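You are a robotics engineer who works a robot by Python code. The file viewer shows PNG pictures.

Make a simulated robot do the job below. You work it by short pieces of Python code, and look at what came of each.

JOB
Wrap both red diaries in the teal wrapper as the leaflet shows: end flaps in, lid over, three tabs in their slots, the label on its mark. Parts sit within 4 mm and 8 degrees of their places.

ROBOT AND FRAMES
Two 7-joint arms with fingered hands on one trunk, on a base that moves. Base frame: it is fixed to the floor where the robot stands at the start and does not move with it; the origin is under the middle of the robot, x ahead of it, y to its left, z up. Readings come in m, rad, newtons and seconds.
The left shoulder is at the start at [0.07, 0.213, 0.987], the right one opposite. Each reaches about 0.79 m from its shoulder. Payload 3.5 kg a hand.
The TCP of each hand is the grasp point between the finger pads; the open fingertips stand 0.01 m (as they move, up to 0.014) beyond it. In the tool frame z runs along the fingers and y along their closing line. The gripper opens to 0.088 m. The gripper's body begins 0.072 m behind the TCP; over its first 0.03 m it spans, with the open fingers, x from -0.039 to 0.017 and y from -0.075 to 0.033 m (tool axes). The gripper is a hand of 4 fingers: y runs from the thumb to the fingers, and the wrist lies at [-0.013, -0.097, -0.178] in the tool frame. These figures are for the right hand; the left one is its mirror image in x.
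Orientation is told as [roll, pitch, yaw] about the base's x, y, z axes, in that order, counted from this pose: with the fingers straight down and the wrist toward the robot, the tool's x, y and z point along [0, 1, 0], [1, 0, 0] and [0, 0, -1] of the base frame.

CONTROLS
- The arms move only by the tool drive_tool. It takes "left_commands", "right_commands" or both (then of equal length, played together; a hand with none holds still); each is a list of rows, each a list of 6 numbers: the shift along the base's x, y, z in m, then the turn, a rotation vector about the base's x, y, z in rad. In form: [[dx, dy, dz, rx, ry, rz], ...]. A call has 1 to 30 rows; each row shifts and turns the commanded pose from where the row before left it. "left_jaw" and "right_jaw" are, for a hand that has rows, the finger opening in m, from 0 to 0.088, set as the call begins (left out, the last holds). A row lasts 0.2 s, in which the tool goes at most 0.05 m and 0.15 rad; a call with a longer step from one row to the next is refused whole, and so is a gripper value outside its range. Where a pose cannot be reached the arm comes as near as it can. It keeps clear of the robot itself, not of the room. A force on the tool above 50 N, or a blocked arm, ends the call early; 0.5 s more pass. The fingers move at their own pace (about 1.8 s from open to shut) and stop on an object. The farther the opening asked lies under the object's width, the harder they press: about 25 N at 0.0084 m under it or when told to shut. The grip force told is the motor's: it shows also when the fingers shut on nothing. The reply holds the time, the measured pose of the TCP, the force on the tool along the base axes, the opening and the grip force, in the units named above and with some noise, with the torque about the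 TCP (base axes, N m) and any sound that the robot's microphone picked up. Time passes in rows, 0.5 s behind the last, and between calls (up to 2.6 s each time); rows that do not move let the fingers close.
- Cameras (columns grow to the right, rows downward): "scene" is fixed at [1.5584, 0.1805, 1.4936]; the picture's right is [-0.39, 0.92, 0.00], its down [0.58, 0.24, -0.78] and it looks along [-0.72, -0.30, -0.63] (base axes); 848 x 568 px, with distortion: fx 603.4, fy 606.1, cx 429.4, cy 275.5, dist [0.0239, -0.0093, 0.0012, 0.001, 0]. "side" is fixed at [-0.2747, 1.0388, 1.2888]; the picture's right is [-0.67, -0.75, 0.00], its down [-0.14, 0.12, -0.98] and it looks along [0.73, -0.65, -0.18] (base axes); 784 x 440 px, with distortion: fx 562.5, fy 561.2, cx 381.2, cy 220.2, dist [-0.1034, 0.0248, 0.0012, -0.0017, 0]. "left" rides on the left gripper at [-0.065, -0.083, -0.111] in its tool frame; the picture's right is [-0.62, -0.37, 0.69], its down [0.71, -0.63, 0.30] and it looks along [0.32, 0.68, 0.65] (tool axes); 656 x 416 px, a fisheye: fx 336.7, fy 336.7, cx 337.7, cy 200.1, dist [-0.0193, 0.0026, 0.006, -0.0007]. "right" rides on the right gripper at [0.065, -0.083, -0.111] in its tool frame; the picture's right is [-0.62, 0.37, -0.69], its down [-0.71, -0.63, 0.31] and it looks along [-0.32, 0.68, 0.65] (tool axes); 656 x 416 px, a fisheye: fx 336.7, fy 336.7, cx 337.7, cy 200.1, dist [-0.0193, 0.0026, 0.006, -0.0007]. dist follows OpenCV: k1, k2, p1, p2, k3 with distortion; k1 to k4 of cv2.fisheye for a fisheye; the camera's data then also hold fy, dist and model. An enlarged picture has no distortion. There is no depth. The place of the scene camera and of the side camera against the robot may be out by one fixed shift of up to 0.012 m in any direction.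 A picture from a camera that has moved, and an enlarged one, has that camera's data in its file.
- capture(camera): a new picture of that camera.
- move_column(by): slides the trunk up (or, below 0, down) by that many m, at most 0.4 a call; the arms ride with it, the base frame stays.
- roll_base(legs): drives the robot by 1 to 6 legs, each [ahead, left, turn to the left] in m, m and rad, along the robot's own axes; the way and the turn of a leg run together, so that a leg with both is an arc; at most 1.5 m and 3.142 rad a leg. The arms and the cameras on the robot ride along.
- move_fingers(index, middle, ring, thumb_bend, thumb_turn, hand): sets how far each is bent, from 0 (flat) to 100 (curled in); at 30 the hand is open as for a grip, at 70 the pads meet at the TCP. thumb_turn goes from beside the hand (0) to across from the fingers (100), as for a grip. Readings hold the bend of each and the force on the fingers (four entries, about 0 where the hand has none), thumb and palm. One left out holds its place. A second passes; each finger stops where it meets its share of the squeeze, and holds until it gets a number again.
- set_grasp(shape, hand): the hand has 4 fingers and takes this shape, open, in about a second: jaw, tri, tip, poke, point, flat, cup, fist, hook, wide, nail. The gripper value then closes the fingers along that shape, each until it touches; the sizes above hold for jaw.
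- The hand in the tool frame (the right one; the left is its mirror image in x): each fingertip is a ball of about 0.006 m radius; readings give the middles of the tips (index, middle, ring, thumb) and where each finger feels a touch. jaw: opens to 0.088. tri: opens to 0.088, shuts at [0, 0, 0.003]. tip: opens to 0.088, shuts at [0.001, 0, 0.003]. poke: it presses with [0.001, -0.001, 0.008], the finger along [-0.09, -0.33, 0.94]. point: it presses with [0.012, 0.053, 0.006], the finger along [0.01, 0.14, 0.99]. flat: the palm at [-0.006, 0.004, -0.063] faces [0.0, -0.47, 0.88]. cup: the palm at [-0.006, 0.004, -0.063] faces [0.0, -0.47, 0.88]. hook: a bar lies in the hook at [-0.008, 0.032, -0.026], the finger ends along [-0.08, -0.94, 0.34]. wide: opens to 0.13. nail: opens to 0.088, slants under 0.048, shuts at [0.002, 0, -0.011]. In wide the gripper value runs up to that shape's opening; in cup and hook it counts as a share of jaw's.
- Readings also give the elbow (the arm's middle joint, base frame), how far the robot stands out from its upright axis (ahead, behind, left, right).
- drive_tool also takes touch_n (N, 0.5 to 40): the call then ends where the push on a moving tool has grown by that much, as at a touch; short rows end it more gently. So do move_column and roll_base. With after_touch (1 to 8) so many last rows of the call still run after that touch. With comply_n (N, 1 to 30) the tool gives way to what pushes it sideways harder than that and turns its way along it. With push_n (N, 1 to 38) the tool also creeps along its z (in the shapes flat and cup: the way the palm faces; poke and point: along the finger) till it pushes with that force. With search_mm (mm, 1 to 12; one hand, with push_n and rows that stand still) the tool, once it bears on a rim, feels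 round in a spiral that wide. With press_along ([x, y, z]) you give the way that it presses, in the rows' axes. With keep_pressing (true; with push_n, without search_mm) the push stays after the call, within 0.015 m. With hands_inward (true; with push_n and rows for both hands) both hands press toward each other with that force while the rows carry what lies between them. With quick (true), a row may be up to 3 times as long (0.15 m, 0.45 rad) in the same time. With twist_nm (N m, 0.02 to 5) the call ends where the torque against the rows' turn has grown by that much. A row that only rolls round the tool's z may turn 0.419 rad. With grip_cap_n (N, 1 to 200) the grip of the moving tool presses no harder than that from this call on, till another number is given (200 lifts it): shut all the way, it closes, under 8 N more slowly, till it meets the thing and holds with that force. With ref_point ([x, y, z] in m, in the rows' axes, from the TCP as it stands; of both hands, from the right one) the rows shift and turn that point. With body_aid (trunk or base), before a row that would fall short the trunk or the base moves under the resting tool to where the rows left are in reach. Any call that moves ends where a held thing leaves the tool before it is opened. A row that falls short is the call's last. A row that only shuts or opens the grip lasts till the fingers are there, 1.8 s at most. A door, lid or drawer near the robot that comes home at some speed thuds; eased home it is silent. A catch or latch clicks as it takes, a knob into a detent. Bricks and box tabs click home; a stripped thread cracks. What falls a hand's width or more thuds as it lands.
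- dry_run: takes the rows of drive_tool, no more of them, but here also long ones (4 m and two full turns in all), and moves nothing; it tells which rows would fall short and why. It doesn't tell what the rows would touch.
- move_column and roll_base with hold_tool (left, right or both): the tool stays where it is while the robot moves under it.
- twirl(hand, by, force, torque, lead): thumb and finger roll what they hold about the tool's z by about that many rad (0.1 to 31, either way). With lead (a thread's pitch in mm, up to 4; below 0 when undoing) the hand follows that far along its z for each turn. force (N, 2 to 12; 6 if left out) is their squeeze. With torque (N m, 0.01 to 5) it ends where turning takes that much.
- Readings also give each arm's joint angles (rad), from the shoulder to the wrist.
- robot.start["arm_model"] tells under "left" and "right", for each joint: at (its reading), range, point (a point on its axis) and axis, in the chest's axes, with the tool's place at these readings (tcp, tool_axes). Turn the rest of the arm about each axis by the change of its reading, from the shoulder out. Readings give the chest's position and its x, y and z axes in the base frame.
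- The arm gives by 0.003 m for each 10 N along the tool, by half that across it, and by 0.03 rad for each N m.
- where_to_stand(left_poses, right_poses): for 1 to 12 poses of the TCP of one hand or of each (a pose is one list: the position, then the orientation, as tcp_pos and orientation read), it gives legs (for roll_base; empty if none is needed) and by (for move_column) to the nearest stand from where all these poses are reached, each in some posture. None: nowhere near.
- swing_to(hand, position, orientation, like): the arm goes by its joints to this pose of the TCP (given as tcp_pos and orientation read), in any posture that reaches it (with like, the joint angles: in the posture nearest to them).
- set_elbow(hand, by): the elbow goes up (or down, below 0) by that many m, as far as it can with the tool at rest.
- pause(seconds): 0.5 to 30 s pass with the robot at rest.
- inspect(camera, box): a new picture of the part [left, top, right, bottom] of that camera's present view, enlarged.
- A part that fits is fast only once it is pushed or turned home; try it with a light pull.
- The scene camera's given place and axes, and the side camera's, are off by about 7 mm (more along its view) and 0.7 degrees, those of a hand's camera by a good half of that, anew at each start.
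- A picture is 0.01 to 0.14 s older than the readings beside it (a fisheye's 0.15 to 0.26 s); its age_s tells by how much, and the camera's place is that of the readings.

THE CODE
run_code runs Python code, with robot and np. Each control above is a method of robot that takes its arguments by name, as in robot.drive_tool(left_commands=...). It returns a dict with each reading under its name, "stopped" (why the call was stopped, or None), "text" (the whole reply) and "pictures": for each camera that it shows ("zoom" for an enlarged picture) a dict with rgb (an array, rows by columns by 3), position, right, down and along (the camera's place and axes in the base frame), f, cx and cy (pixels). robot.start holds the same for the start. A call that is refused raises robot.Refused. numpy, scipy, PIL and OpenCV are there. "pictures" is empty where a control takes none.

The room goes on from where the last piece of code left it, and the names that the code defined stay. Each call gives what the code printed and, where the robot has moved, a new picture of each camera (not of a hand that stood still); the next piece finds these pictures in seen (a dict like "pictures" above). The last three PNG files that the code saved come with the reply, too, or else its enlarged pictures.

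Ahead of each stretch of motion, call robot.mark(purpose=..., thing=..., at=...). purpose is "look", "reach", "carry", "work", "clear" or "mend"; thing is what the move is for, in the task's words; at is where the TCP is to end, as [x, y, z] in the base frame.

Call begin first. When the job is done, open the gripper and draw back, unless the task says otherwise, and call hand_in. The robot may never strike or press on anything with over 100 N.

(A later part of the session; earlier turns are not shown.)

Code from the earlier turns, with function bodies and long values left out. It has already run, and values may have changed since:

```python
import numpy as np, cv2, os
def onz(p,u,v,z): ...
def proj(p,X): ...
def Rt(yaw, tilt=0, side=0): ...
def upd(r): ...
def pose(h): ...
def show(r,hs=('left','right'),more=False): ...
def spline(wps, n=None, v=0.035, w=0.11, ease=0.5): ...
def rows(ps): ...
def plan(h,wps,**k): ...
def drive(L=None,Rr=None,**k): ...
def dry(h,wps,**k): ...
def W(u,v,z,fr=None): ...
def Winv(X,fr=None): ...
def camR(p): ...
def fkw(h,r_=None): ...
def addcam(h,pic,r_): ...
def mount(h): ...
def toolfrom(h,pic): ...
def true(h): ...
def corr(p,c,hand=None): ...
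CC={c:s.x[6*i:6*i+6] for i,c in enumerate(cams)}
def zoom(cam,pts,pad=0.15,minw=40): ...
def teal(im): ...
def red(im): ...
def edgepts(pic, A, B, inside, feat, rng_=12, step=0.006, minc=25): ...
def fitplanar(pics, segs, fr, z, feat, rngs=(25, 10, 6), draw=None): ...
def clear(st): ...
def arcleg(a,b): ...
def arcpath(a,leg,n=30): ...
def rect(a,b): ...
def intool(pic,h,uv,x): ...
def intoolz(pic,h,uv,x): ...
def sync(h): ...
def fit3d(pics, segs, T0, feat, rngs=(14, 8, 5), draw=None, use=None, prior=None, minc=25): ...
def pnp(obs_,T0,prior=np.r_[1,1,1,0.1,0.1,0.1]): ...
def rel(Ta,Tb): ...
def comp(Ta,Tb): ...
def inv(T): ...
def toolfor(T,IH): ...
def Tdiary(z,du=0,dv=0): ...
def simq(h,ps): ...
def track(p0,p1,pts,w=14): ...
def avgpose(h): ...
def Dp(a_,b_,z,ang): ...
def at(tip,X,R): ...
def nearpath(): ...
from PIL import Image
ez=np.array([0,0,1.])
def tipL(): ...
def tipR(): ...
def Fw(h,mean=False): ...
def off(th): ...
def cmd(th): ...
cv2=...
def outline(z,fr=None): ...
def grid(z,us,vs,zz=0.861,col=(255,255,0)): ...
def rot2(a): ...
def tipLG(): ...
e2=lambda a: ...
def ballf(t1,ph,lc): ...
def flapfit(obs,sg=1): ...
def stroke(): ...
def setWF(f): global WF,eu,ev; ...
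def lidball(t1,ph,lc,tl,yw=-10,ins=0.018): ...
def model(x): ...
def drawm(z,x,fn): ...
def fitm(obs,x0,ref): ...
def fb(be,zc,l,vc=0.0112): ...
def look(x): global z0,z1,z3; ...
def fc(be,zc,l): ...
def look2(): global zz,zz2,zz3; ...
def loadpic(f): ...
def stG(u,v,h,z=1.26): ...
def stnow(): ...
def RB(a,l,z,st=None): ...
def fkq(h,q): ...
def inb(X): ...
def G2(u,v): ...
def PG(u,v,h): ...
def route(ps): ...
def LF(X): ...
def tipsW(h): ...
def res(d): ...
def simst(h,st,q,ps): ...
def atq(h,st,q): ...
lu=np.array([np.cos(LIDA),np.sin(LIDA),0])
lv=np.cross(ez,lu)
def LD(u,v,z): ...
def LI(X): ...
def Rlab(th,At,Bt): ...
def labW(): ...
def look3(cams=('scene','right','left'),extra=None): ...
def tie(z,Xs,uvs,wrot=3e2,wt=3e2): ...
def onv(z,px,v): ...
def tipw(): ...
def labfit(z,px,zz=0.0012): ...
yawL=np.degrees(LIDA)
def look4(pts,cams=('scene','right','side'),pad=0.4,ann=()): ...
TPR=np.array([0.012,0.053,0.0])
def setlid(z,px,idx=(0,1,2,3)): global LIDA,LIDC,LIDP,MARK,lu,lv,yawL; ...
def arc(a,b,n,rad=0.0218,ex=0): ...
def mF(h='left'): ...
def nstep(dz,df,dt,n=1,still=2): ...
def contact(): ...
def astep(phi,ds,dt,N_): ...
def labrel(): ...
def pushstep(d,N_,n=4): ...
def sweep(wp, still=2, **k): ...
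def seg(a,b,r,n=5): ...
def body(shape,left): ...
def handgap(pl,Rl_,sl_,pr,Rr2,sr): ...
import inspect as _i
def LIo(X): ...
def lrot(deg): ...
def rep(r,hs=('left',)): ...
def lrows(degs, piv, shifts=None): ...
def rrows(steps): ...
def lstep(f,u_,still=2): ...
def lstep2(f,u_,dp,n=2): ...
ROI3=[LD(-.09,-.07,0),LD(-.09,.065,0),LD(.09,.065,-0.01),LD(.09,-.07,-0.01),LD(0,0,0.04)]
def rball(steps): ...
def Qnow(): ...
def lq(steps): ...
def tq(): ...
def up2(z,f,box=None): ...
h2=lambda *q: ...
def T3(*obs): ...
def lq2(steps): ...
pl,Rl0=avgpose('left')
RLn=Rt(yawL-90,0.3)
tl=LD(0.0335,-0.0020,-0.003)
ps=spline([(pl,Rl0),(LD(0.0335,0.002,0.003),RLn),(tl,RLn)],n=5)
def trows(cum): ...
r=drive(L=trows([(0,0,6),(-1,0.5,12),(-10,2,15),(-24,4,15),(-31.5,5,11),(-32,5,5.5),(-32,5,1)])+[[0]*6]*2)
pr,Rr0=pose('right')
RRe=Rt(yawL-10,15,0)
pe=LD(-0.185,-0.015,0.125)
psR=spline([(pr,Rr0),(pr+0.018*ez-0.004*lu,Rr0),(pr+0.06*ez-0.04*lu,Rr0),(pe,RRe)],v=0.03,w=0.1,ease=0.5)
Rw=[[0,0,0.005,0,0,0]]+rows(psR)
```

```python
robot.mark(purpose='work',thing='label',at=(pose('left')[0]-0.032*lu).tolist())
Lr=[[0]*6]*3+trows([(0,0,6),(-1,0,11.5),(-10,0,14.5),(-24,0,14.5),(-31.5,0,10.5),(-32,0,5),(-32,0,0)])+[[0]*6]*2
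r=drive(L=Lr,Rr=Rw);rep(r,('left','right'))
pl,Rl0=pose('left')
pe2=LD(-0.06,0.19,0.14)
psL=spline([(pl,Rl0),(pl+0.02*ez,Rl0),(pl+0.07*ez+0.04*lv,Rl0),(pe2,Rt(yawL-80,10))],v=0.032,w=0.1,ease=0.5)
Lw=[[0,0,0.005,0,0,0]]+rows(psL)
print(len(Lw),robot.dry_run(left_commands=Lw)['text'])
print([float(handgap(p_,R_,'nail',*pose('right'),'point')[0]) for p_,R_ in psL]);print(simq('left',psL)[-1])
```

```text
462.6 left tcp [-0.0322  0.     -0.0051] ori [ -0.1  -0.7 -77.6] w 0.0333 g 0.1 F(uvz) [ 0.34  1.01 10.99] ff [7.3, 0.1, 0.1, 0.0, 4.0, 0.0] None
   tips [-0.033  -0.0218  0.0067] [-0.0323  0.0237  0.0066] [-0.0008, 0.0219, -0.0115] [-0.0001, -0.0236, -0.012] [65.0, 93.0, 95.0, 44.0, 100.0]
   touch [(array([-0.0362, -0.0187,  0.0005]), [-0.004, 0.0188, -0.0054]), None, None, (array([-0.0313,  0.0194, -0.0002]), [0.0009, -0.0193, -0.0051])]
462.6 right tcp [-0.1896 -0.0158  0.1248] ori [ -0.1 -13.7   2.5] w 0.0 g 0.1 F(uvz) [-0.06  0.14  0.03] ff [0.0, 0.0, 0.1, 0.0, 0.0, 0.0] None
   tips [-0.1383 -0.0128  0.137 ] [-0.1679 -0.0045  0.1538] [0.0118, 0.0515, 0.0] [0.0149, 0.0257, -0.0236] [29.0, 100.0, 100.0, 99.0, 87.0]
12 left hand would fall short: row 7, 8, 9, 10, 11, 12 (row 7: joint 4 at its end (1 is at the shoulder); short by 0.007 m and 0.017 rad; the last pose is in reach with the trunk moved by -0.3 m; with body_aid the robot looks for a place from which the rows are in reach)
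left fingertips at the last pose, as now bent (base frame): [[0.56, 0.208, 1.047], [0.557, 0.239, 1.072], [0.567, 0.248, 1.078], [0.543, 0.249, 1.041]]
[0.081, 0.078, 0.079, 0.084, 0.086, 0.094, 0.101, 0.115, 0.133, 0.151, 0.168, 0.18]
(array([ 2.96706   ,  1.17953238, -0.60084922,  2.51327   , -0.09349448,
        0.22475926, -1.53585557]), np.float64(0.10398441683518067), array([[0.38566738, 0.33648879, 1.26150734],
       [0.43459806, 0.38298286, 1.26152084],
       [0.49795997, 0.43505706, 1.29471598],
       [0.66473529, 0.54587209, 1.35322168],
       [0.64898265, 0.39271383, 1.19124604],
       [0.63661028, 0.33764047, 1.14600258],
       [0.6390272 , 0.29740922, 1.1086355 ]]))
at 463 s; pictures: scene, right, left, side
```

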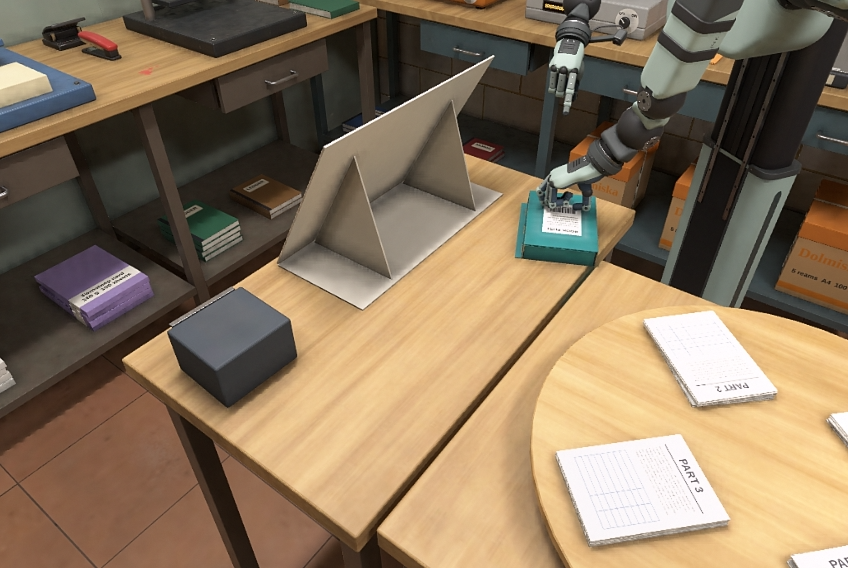

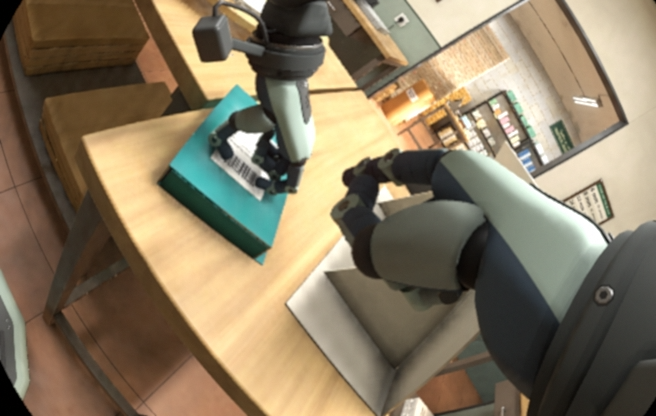

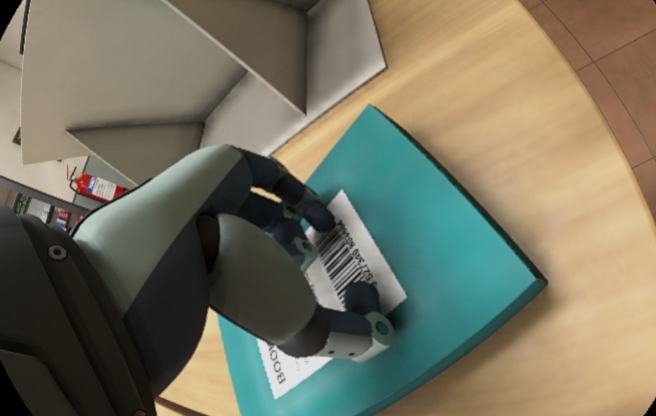

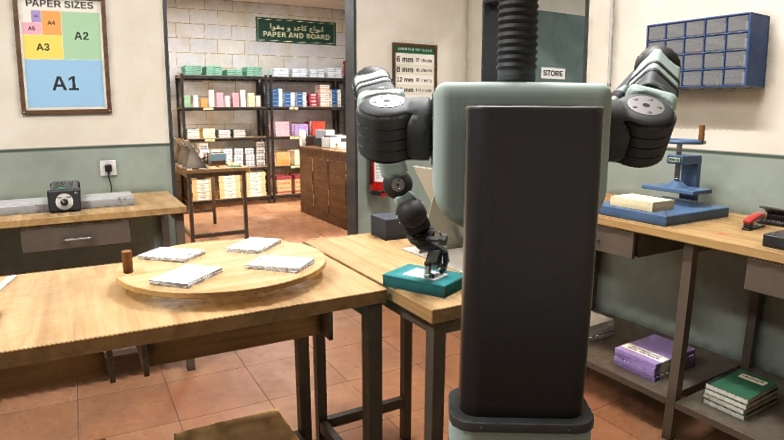

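```python
def gam(z,f,g=0.65,s=1.5):
    im=Image.fromarray((255*(z['rgb']/255.)**g).astype(np.uint8));im.resize((int(im.width*s),int(im.height*s)),Image.LANCZOS).save(f)
zt1=zoom('scene',[LD(0.092,-0.08,-0.032),LD(0.092,-0.052,-0.032),LD(-0.09,-0.08,-0.03),LD(-0.088,-0.056,0)],pad=0.05,minw=20);gam(zt1,'a.png')
zt2=zoom('scene',[LD(0.092,-0.078,-0.033),LD(0.092,-0.055,-0.033),LD(0.035,-0.07,-0.03),LD(0.088,-0.06,0)],pad=0.1,minw=20);gam(zt2,'b.png',s=1)
zt3=zoom('right',[LD(-0.09,-0.078,-0.033),LD(-0.09,0.062,-0.033),LD(-0.088,0.06,0),LD(-0.07,-0.06,0)],pad=0.1,minw=20);gam(zt3,'c.png',s=1.5)
for pe2,Re in((LD(0.10,0.10,0.13),Rt(yawL-60,10)),(LD(0.12,0.14,0.13),Rt(yawL-50,15)),(LD(0.08,0.08,0.14),Rt(yawL-70,15))):
    psL=spline([(pl,Rl0),(pl+0.02*ez,Rl0),(pl+0.07*ez+0.02*lv+0.03*lu,Rl0),(pe2,Re)],v=0.032,w=0.1,ease=0.5)
    Lw=[[0,0,0.005,0,0,0]]+rows(psL);print(len(Lw),robot.dry_run(left_commands=Lw)['text'],simq('left',psL)[-1][0].round(2))
```

```text
12 every row is in reach
left fingertips at the last pose, as now bent (base frame): [[0.742, 0.158, 1.037], [0.728, 0.186, 1.061], [0.735, 0.198, 1.068], [0.711, 0.191, 1.03]] [ 2.57  0.55 -0.22  2.44 -0.18  0.7  -0.7 ]
14 left hand would fall short: row 13 (row 13: joint 4 at its end (1 is at the shoulder); short by 0.008 m and 0.035 rad; the last pose is in reach with the trunk moved by -0.25 m; with body_aid the robot looks for a place from which the rows are in reach)
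left fingertips at the last pose, as now bent (base frame): [[0.754, 0.205, 1.039], [0.734, 0.231, 1.06], [0.738, 0.244, 1.066], [0.719, 0.231, 1.028]] [ 2.62  0.73 -0.36  2.51 -0.28  0.89 -0.87]
10 every row is in reach
left fingertips at the last pose, as now bent (base frame): [[0.723, 0.133, 1.049], [0.714, 0.165, 1.07], [0.722, 0.176, 1.076], [0.699, 0.17, 1.038]] [ 2.56  0.66 -0.22  2.44 -0.36  0.67 -1.04]
at 463 s; pictures: scene, side, a.png, b.png, c.png
```

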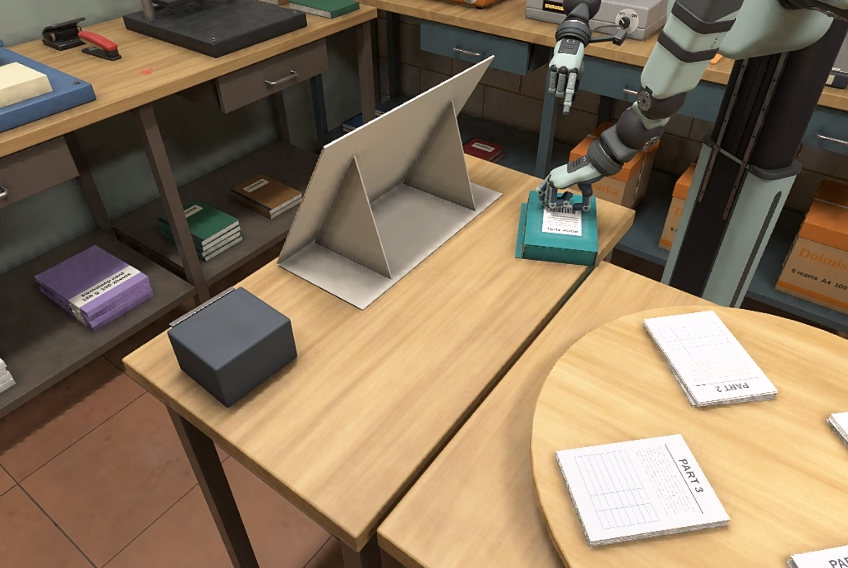

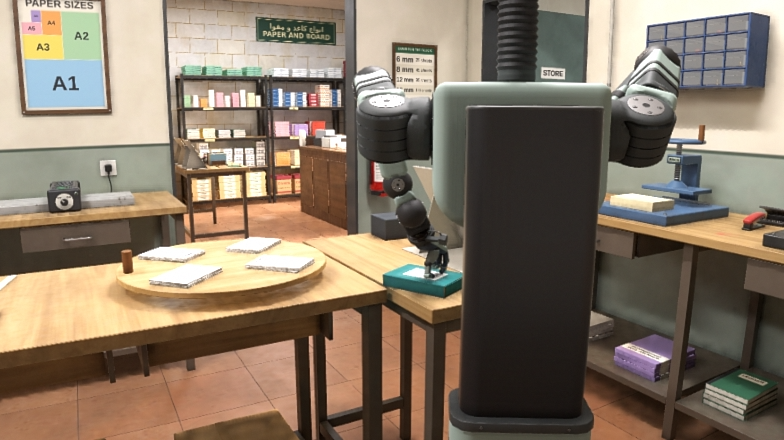

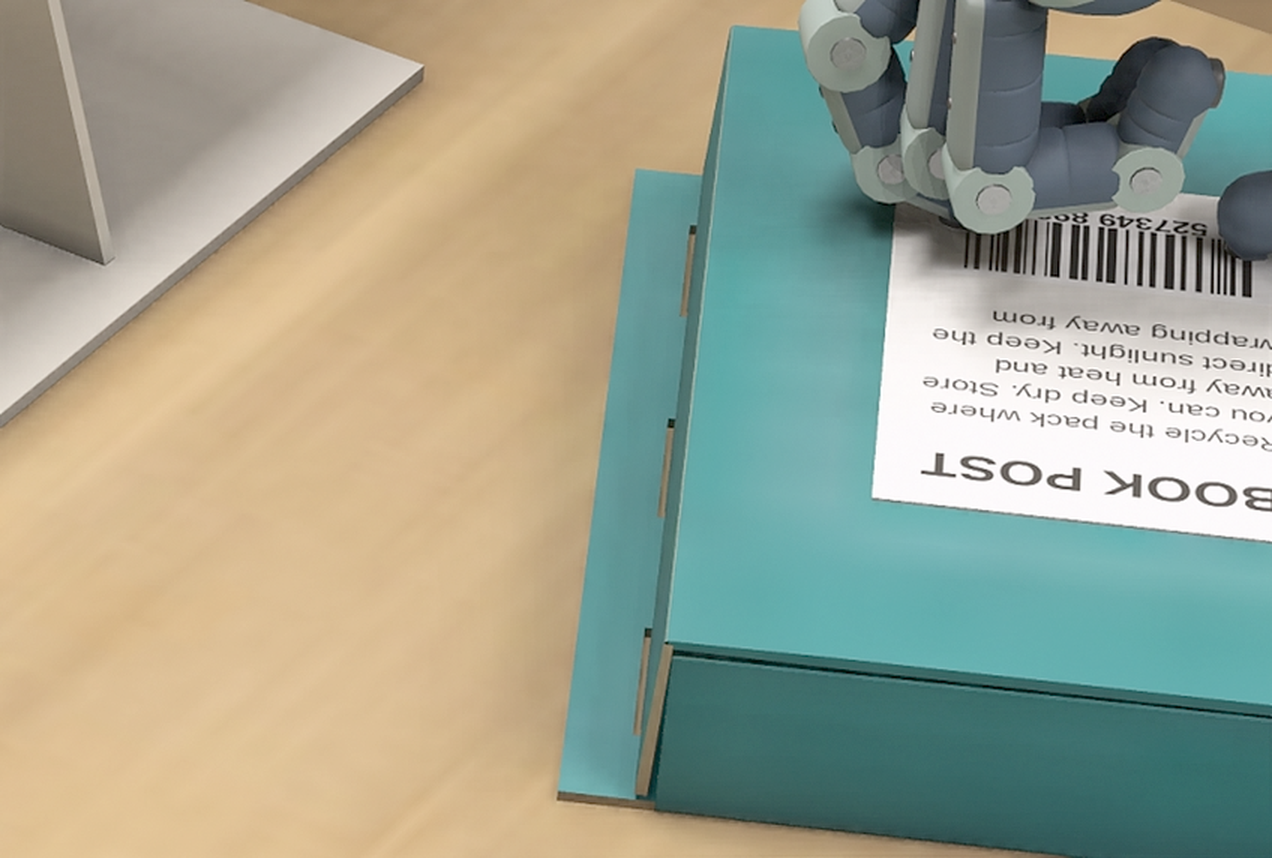

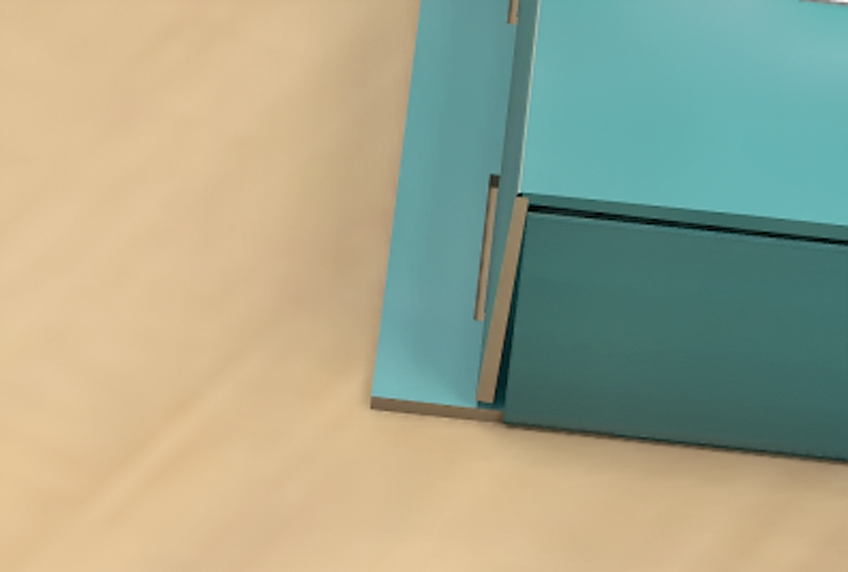

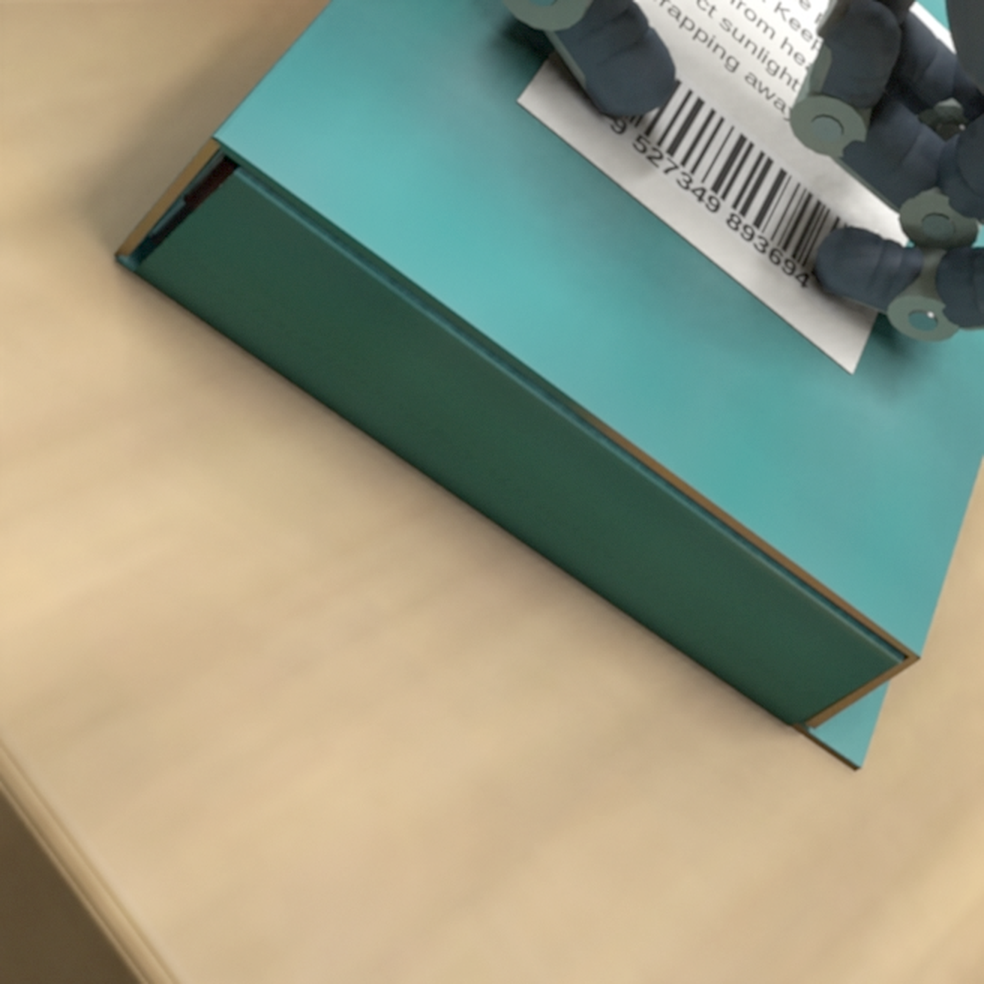

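```python
pe2,Re=LD(0.10,0.10,0.13),Rt(yawL-60,10)
psL=spline([(pl,Rl0),(pl+0.02*ez,Rl0),(pl+0.07*ez+0.02*lv+0.03*lu,Rl0),(pe2,Re)],v=0.032,w=0.1,ease=0.5)
Lw=[[0,0,0.005,0,0,0]]+rows(psL)
cz=np.cumsum([w_[2] for w_ in Lw]);k=int(np.argmax(cz>0.033))+1;print(k,cz.round(3))
robot.mark(purpose='clear',thing='teal wrapper',at=pe2.tolist())
r=drive(L=Lw[:k]);rep(r)
r=drive(L=Lw[k:],left_jaw=0.088)
r=upd(robot.set_grasp(shape='jaw',hand='right'));show(r,more=True)
ZS=zoom('scene',[LD(-.09,-.08,0),LD(-.09,.065,0),LD(.09,.065,-0.033),LD(.09,-.08,-0.033)],0.06);ZD=zoom('side',ROI3,0.05);ZR=zoom('right',ROI3,0.1)
up2(ZS,'a.png');up2(ZD,'c.png');gam(ZR,'b.png',0.8,2)
```

```text
3 [0.005 0.02  0.038 0.059 0.077 0.092 0.107 0.12  0.129 0.136 0.139 0.141]
464.3 left tcp [-0.0281  0.0039  0.0282] ori [ -0.1  -0.2 -77.7] w 0.0348 g 0.1 F(uvz) [ 0.91  0.41 -1.1 ] ff [0.0, 0.0, 0.1, 0.0, 0.1, 0.1] None
   tips [-0.0291 -0.0193  0.0389] [-0.0294  0.028   0.039 ] [-0.001, 0.0232, -0.0106] [-0.0013, -0.0241, -0.0109] [63.0, 93.0, 95.0, 42.0, 100.0]
t 467.6 stopped: None
left p [0.7288, 0.1744, 1.0212] o [-0.1, -9.4, -47.3] F [0.0, -1.2, -0.6] w 0.0759 g 0.1 ff [0.1, 0.0, 0.0, 0.0, 0.1, 0.0]
   q [2.59, 0.545, -0.248, 2.454, -0.19, 0.688, -0.71] el [0.657, 0.3805, 1.4557] 
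   tips [[-0.0003, 0.0488, 0.0016], [0.0082, -0.0023, -0.0395], [0.0211, -0.006, -0.0466], [-0.0003, -0.0506, 0.0006]] [32.0, 93.0, 95.0, 35.0, 98.0]
right p [0.4734, -0.0059, 1.0163] o [-0.1, -13.6, 2.5] F [-0.2, 0.7, -0.3] w 0.0773 g 0.0 ff [0.1, 0.0, 0.1, 0.0, 0.0, 0.0]
   q [2.149, 0.475, 0.552, 2.447, -0.065, 0.679, -1.127] el [0.2017, -0.1672, 1.3848] 
   tips [[0.0048, 0.0493, 0.0022], [-0.0086, 0.0432, 0.0041], [-0.023, 0.0405, 0.0022], [0.0011, -0.0458, 0.0013]] [31.0, 36.0, 38.0, 34.0, 96.0]
base [0.2321, 0.2856, -0.812] chest [0.2339, 0.2847, 1.2612] [0.48, 0.265, 0.443, 0.406]
at 468 s; pictures: scene, right, left, side, a.png, c.png, b.png
```

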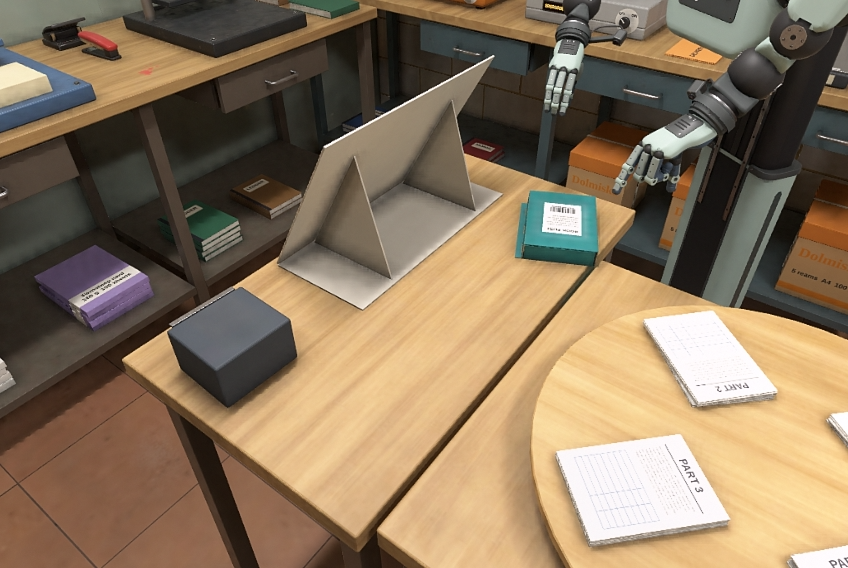

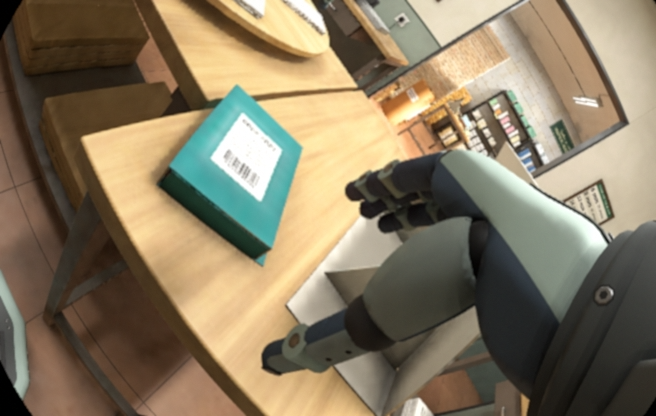

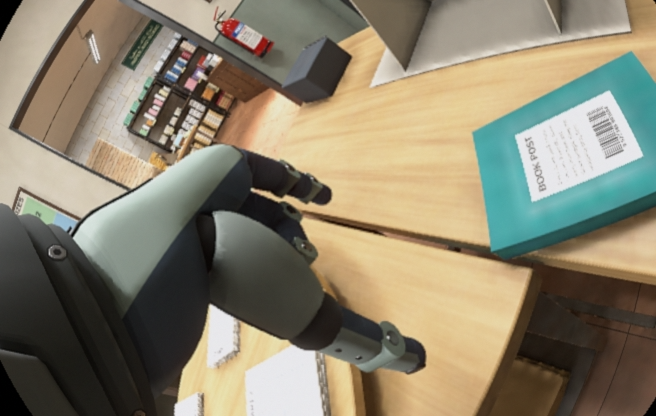

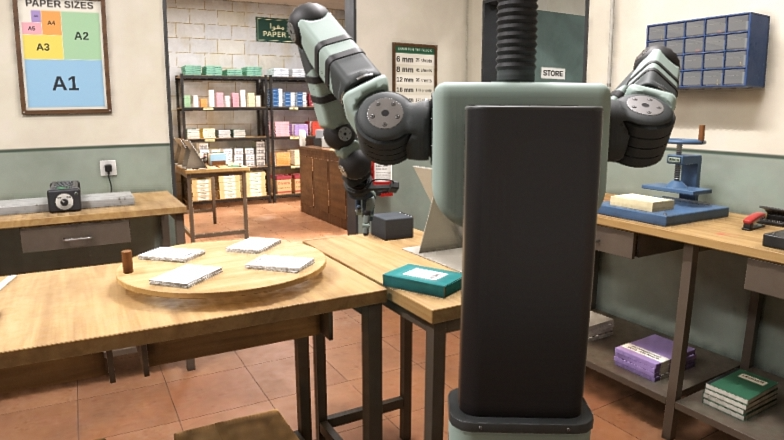

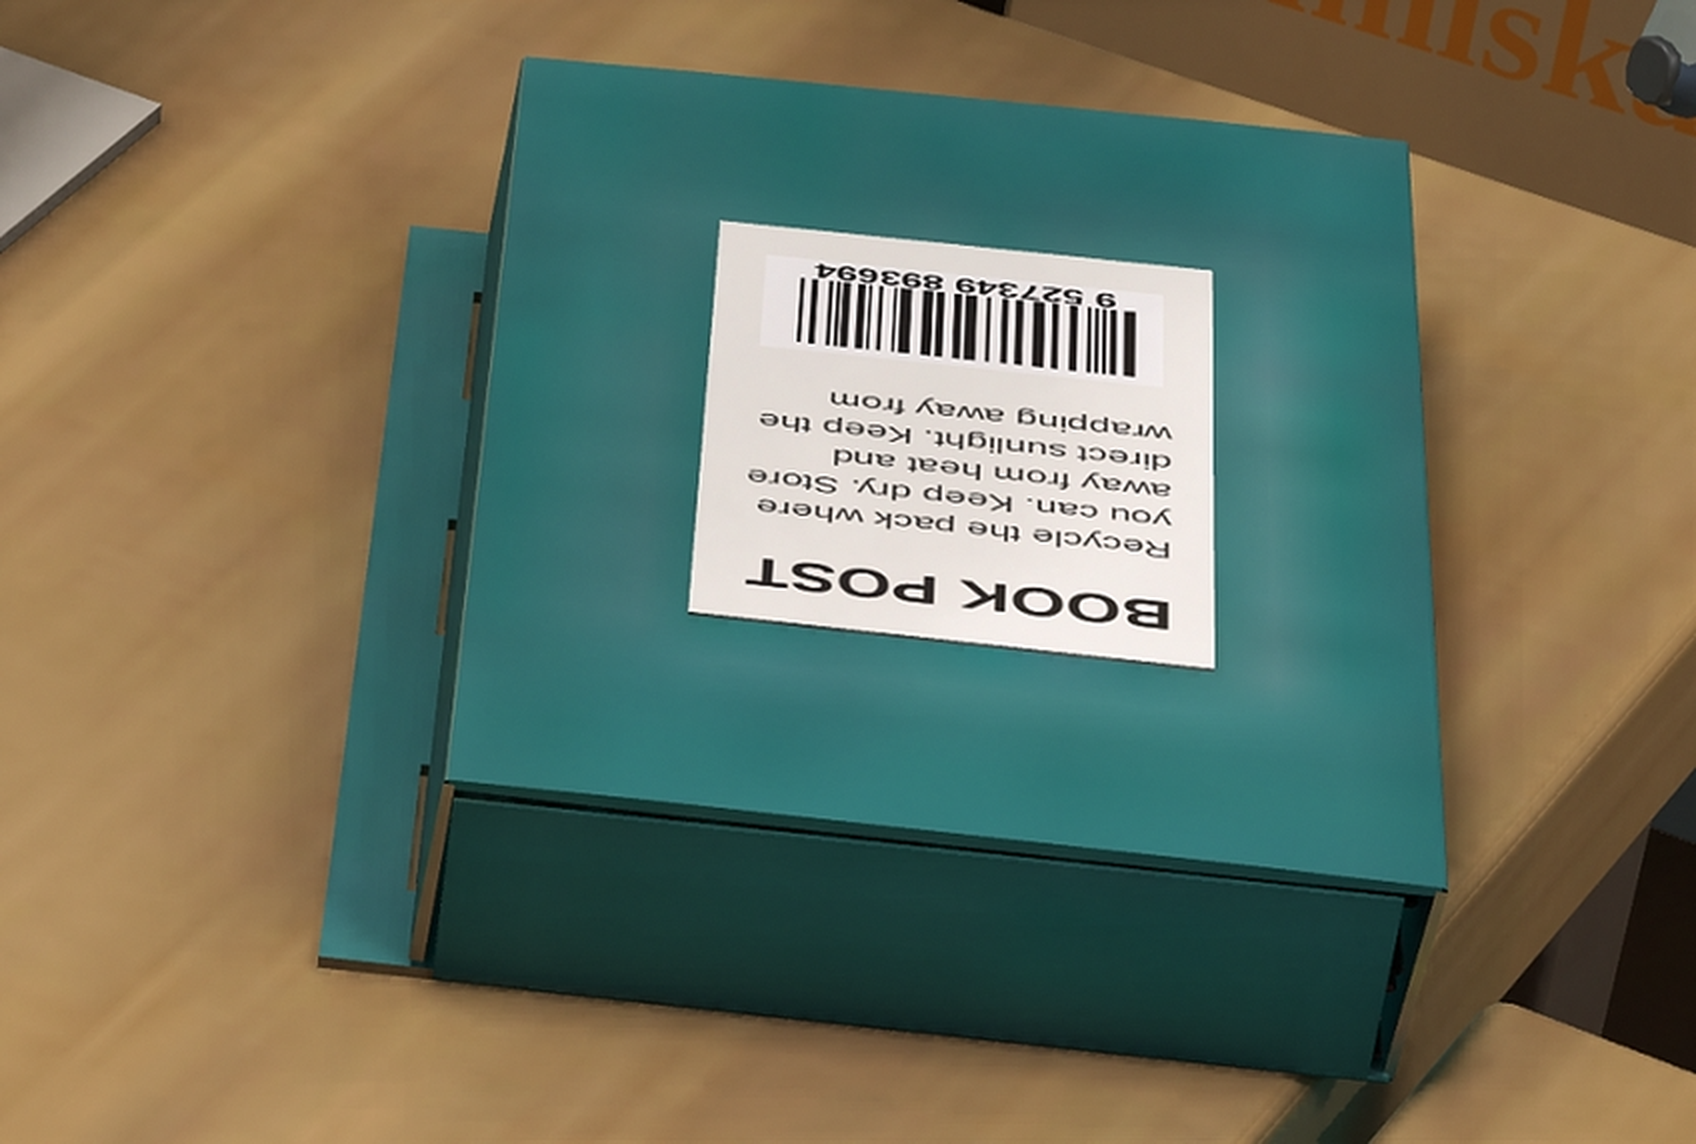

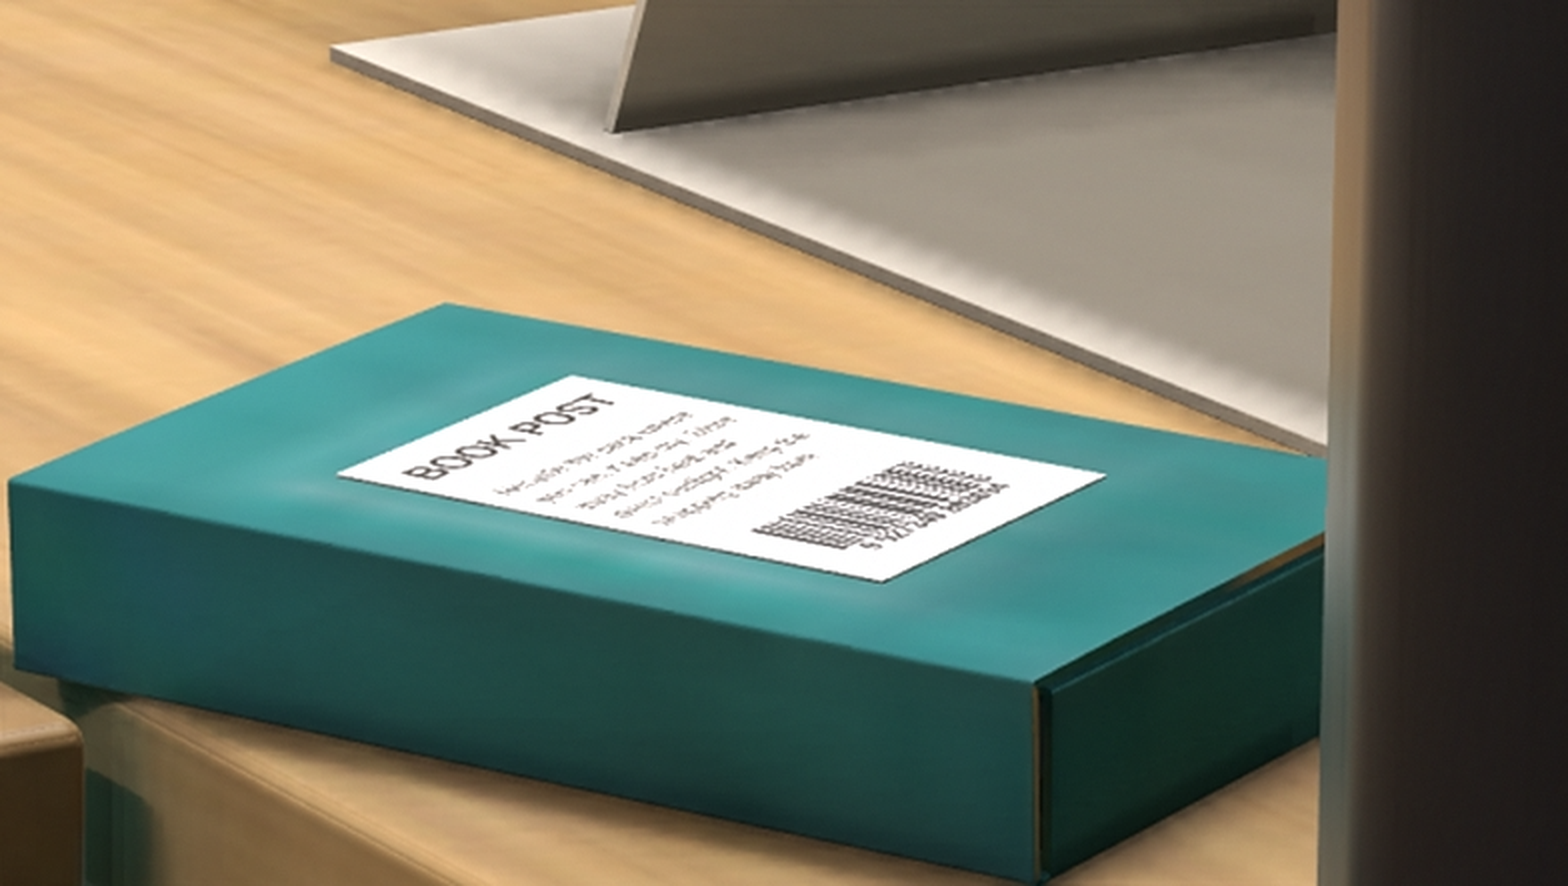

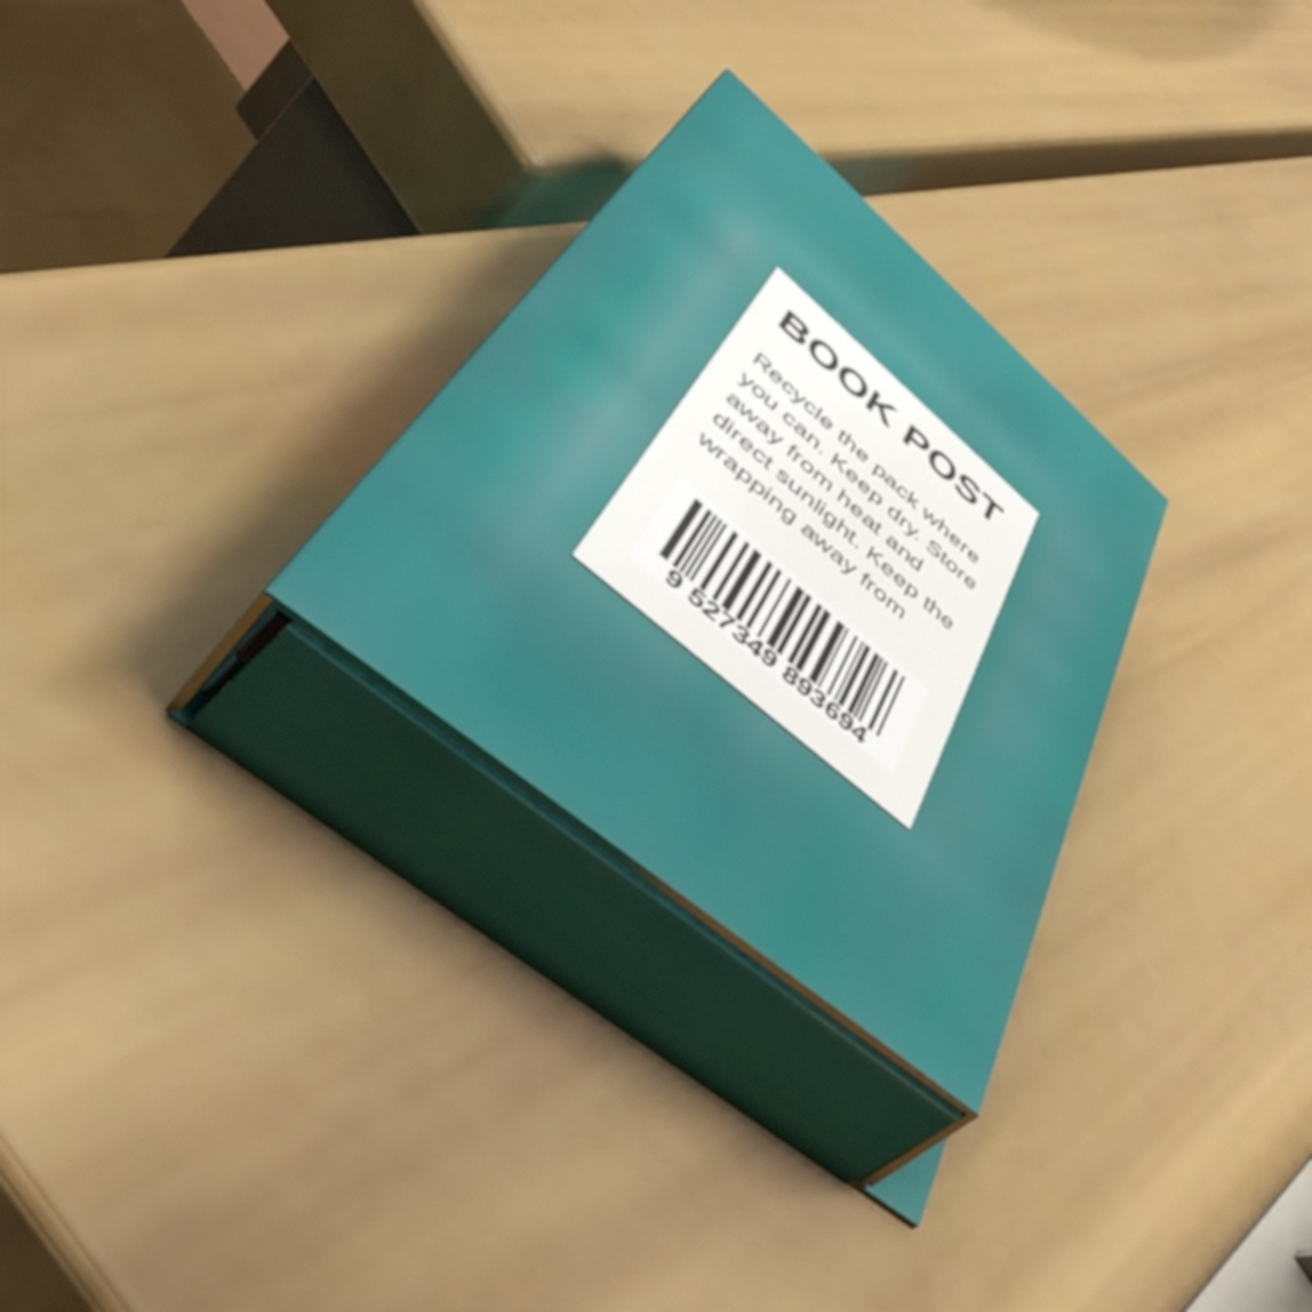

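```python
LM=np.float32([(-87.8,-60.8),(-87.8,60.8),(87.8,60.8),(87.8,-60.8)])
for nm,lid,lab in(('scene',[(524,57),(1408,141),(1447,889),(444,781)],[(721,221),(1212,271),(1215,667),(689,611)]),('right',[(978,1115),(268,593),(727,69),(1168,500)],[(911,828),(573,553),(778,267),(1040,514)])):
    Hm=cv2.getPerspectiveTransform(np.float32(lid),LM);X=cv2.perspectiveTransform(np.float32([lab]),Hm)[0];e=X[2]+X[3]-X[0]-X[1]
    print(nm,X.round(1).tolist(),'centre mm',X.mean(0).round(1),'angle %.1f'%np.degrees(np.arctan2(e[1],e[0])))
now=robot.capture(camera='scene')['pictures']['scene']['rgb'];st=robot.start['pictures']['scene']['rgb']
Image.fromarray(np.vstack([st,now])).save('a.png')
g1=zoom('right',[LD(-0.09,0.05,-0.033),LD(-0.09,0.063,-0.033),LD(-0.088,0.062,0.001),LD(-0.085,0.045,0)],pad=0.1,minw=20);gam(g1,'b.png',0.5,1)
g2=zoom('scene',[LD(0.09,0.045,-0.033),LD(0.09,0.065,-0.033),LD(0.088,0.062,0.001),LD(0.085,0.045,0)],pad=0.1,minw=20);gam(g2,'c.png',0.45,1)
```

```text
scene [[-49.400001525878906, -31.899999618530273], [-48.900001525878906, 33.79999923706055], [45.400001525878906, 33.400001525878906], [45.099998474121094, -32.400001525878906]] centre mm [-2.   0.7] angle -0.3
right [[-46.70000076293945, -32.900001525878906], [-46.29999923706055, 33.70000076293945], [49.0, 32.79999923706055], [48.400001525878906, -33.70000076293945]] centre mm [ 1.1 -0. ] angle -0.5
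at 472 s; pictures: a.png, b.png, c.png
```

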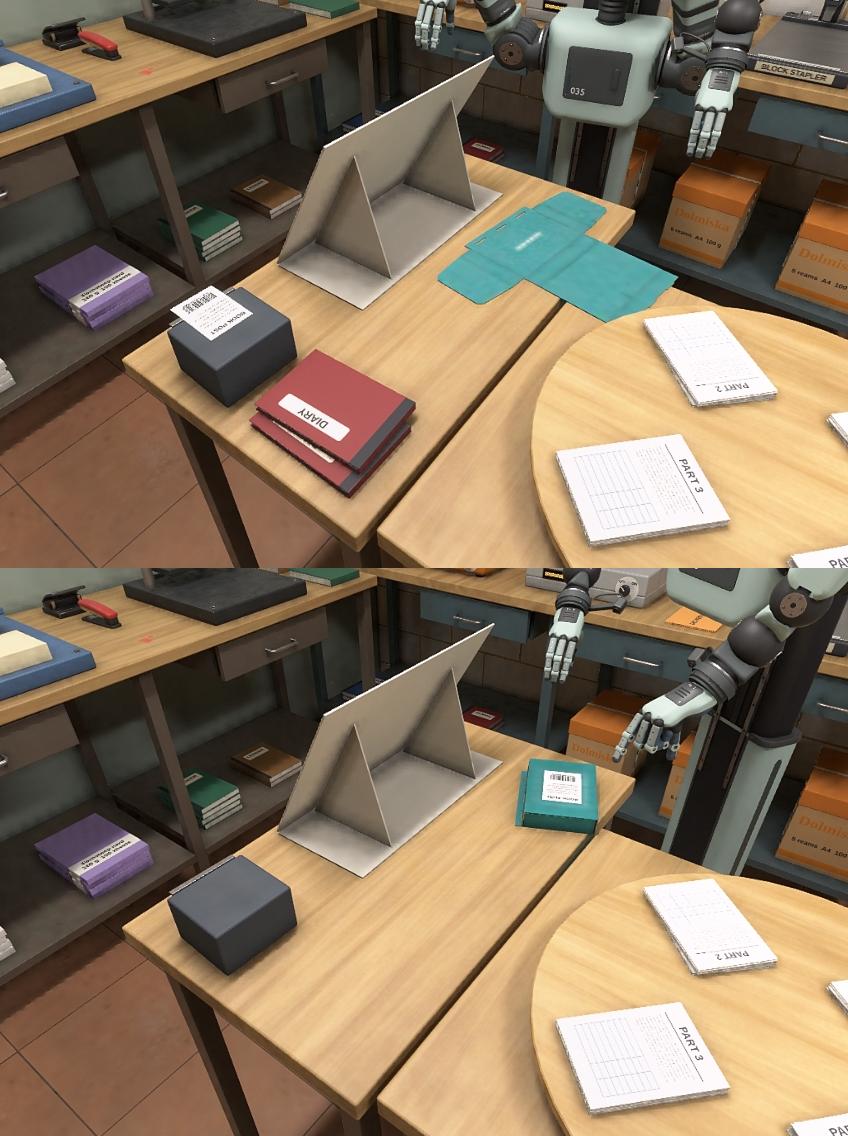

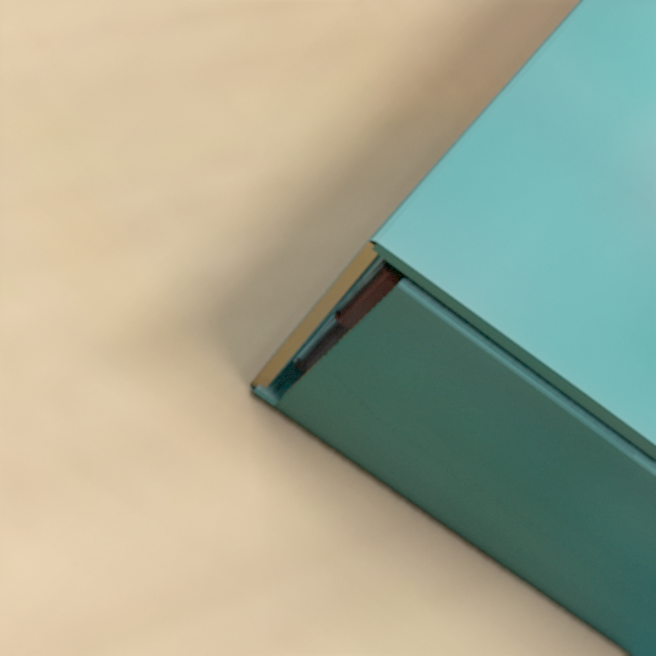

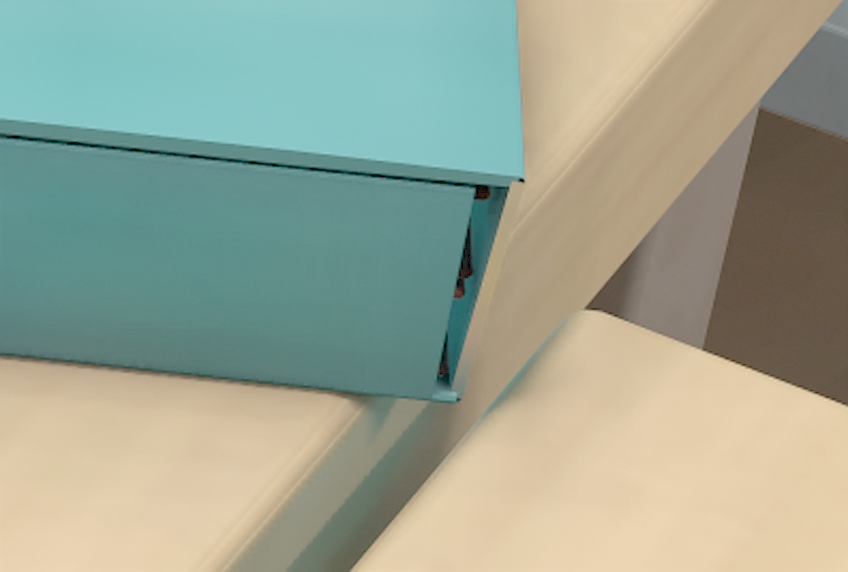

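```python
s0=corr(robot.start['pictures']['scene'],CC['scene'])
box=(420,180,700,330);k=5
im=np.array(Image.fromarray(s0['rgb']).crop(box).resize(((box[2]-box[0])*k,(box[3]-box[1])*k),Image.LANCZOS))
for q in proj(s0,[LD(u,v,-0.030) for u,v in((-.0878,-.075),(-.0878,.06),(.0878,.06),(.0878,-.075))]):cv2.circle(im,(int((q[0]+.5-box[0])*k),int((q[1]+.5-box[1])*k)),5,(255,0,0),2)
Image.fromarray(im).save('a.png')
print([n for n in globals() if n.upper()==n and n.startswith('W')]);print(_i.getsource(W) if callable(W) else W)
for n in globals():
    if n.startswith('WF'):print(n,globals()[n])
```

```text
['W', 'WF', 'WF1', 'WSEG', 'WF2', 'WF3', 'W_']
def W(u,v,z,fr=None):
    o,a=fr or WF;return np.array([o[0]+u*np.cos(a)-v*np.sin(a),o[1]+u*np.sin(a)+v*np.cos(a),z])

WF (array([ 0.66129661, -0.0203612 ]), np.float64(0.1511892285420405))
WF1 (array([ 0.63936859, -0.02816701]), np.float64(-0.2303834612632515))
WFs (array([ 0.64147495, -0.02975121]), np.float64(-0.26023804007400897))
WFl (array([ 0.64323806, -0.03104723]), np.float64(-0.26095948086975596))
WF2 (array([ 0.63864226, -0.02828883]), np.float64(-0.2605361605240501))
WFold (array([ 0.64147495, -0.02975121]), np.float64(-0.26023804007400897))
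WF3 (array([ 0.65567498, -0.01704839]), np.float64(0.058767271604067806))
at 472 s; pictures: a.png
```

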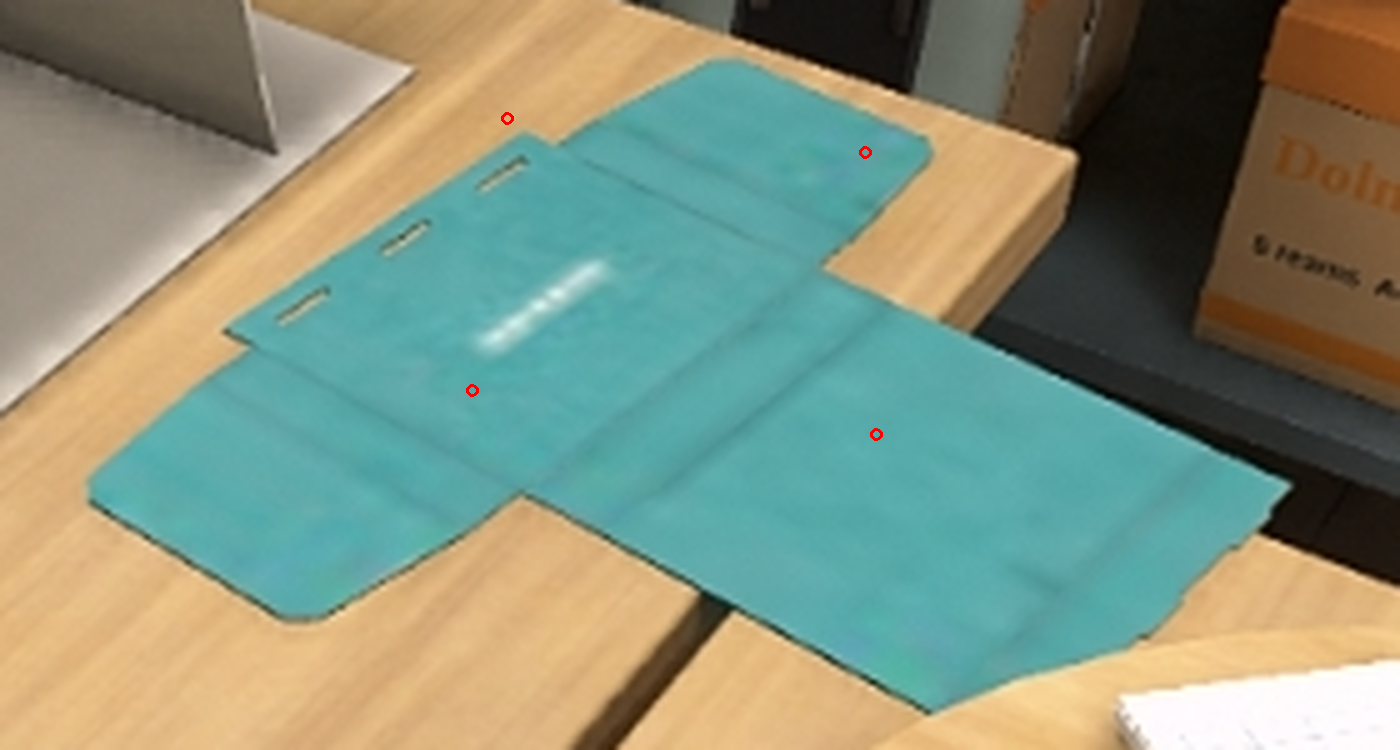

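```python
c4=[(525,133),(822,268),(526,492),(224,331)]
X=np.array([onz(s0,a/k+box[0]-.5,b/k+box[1]-.5,0.8622) for a,b in c4]);print(X.round(4))
e=X[2]+X[3]-X[0]-X[1];a0=np.degrees(np.arctan2(e[1],e[0]));c0=X.mean(0)
c1=LD(0,-0.0075,0);print('start',c0.round(4),a0,'now',c1.round(4),yawL,'shift',np.linalg.norm((c1-c0)[:2]).round(4),'turn',yawL-a0)
```

```text
[[ 0.5909 -0.0324  0.8622]
 [ 0.6363  0.091   0.8622]
 [ 0.8008  0.0285  0.8622]
 [ 0.7559 -0.094   0.8622]]
start [ 0.696  -0.0017  0.8622] -20.644108739322363 now [0.6544 0.0432 0.8922] 12.491208361931731 shift 0.0612 turn 33.135317101254095
at 472 s; pictures: none, as the robot has not moved
```

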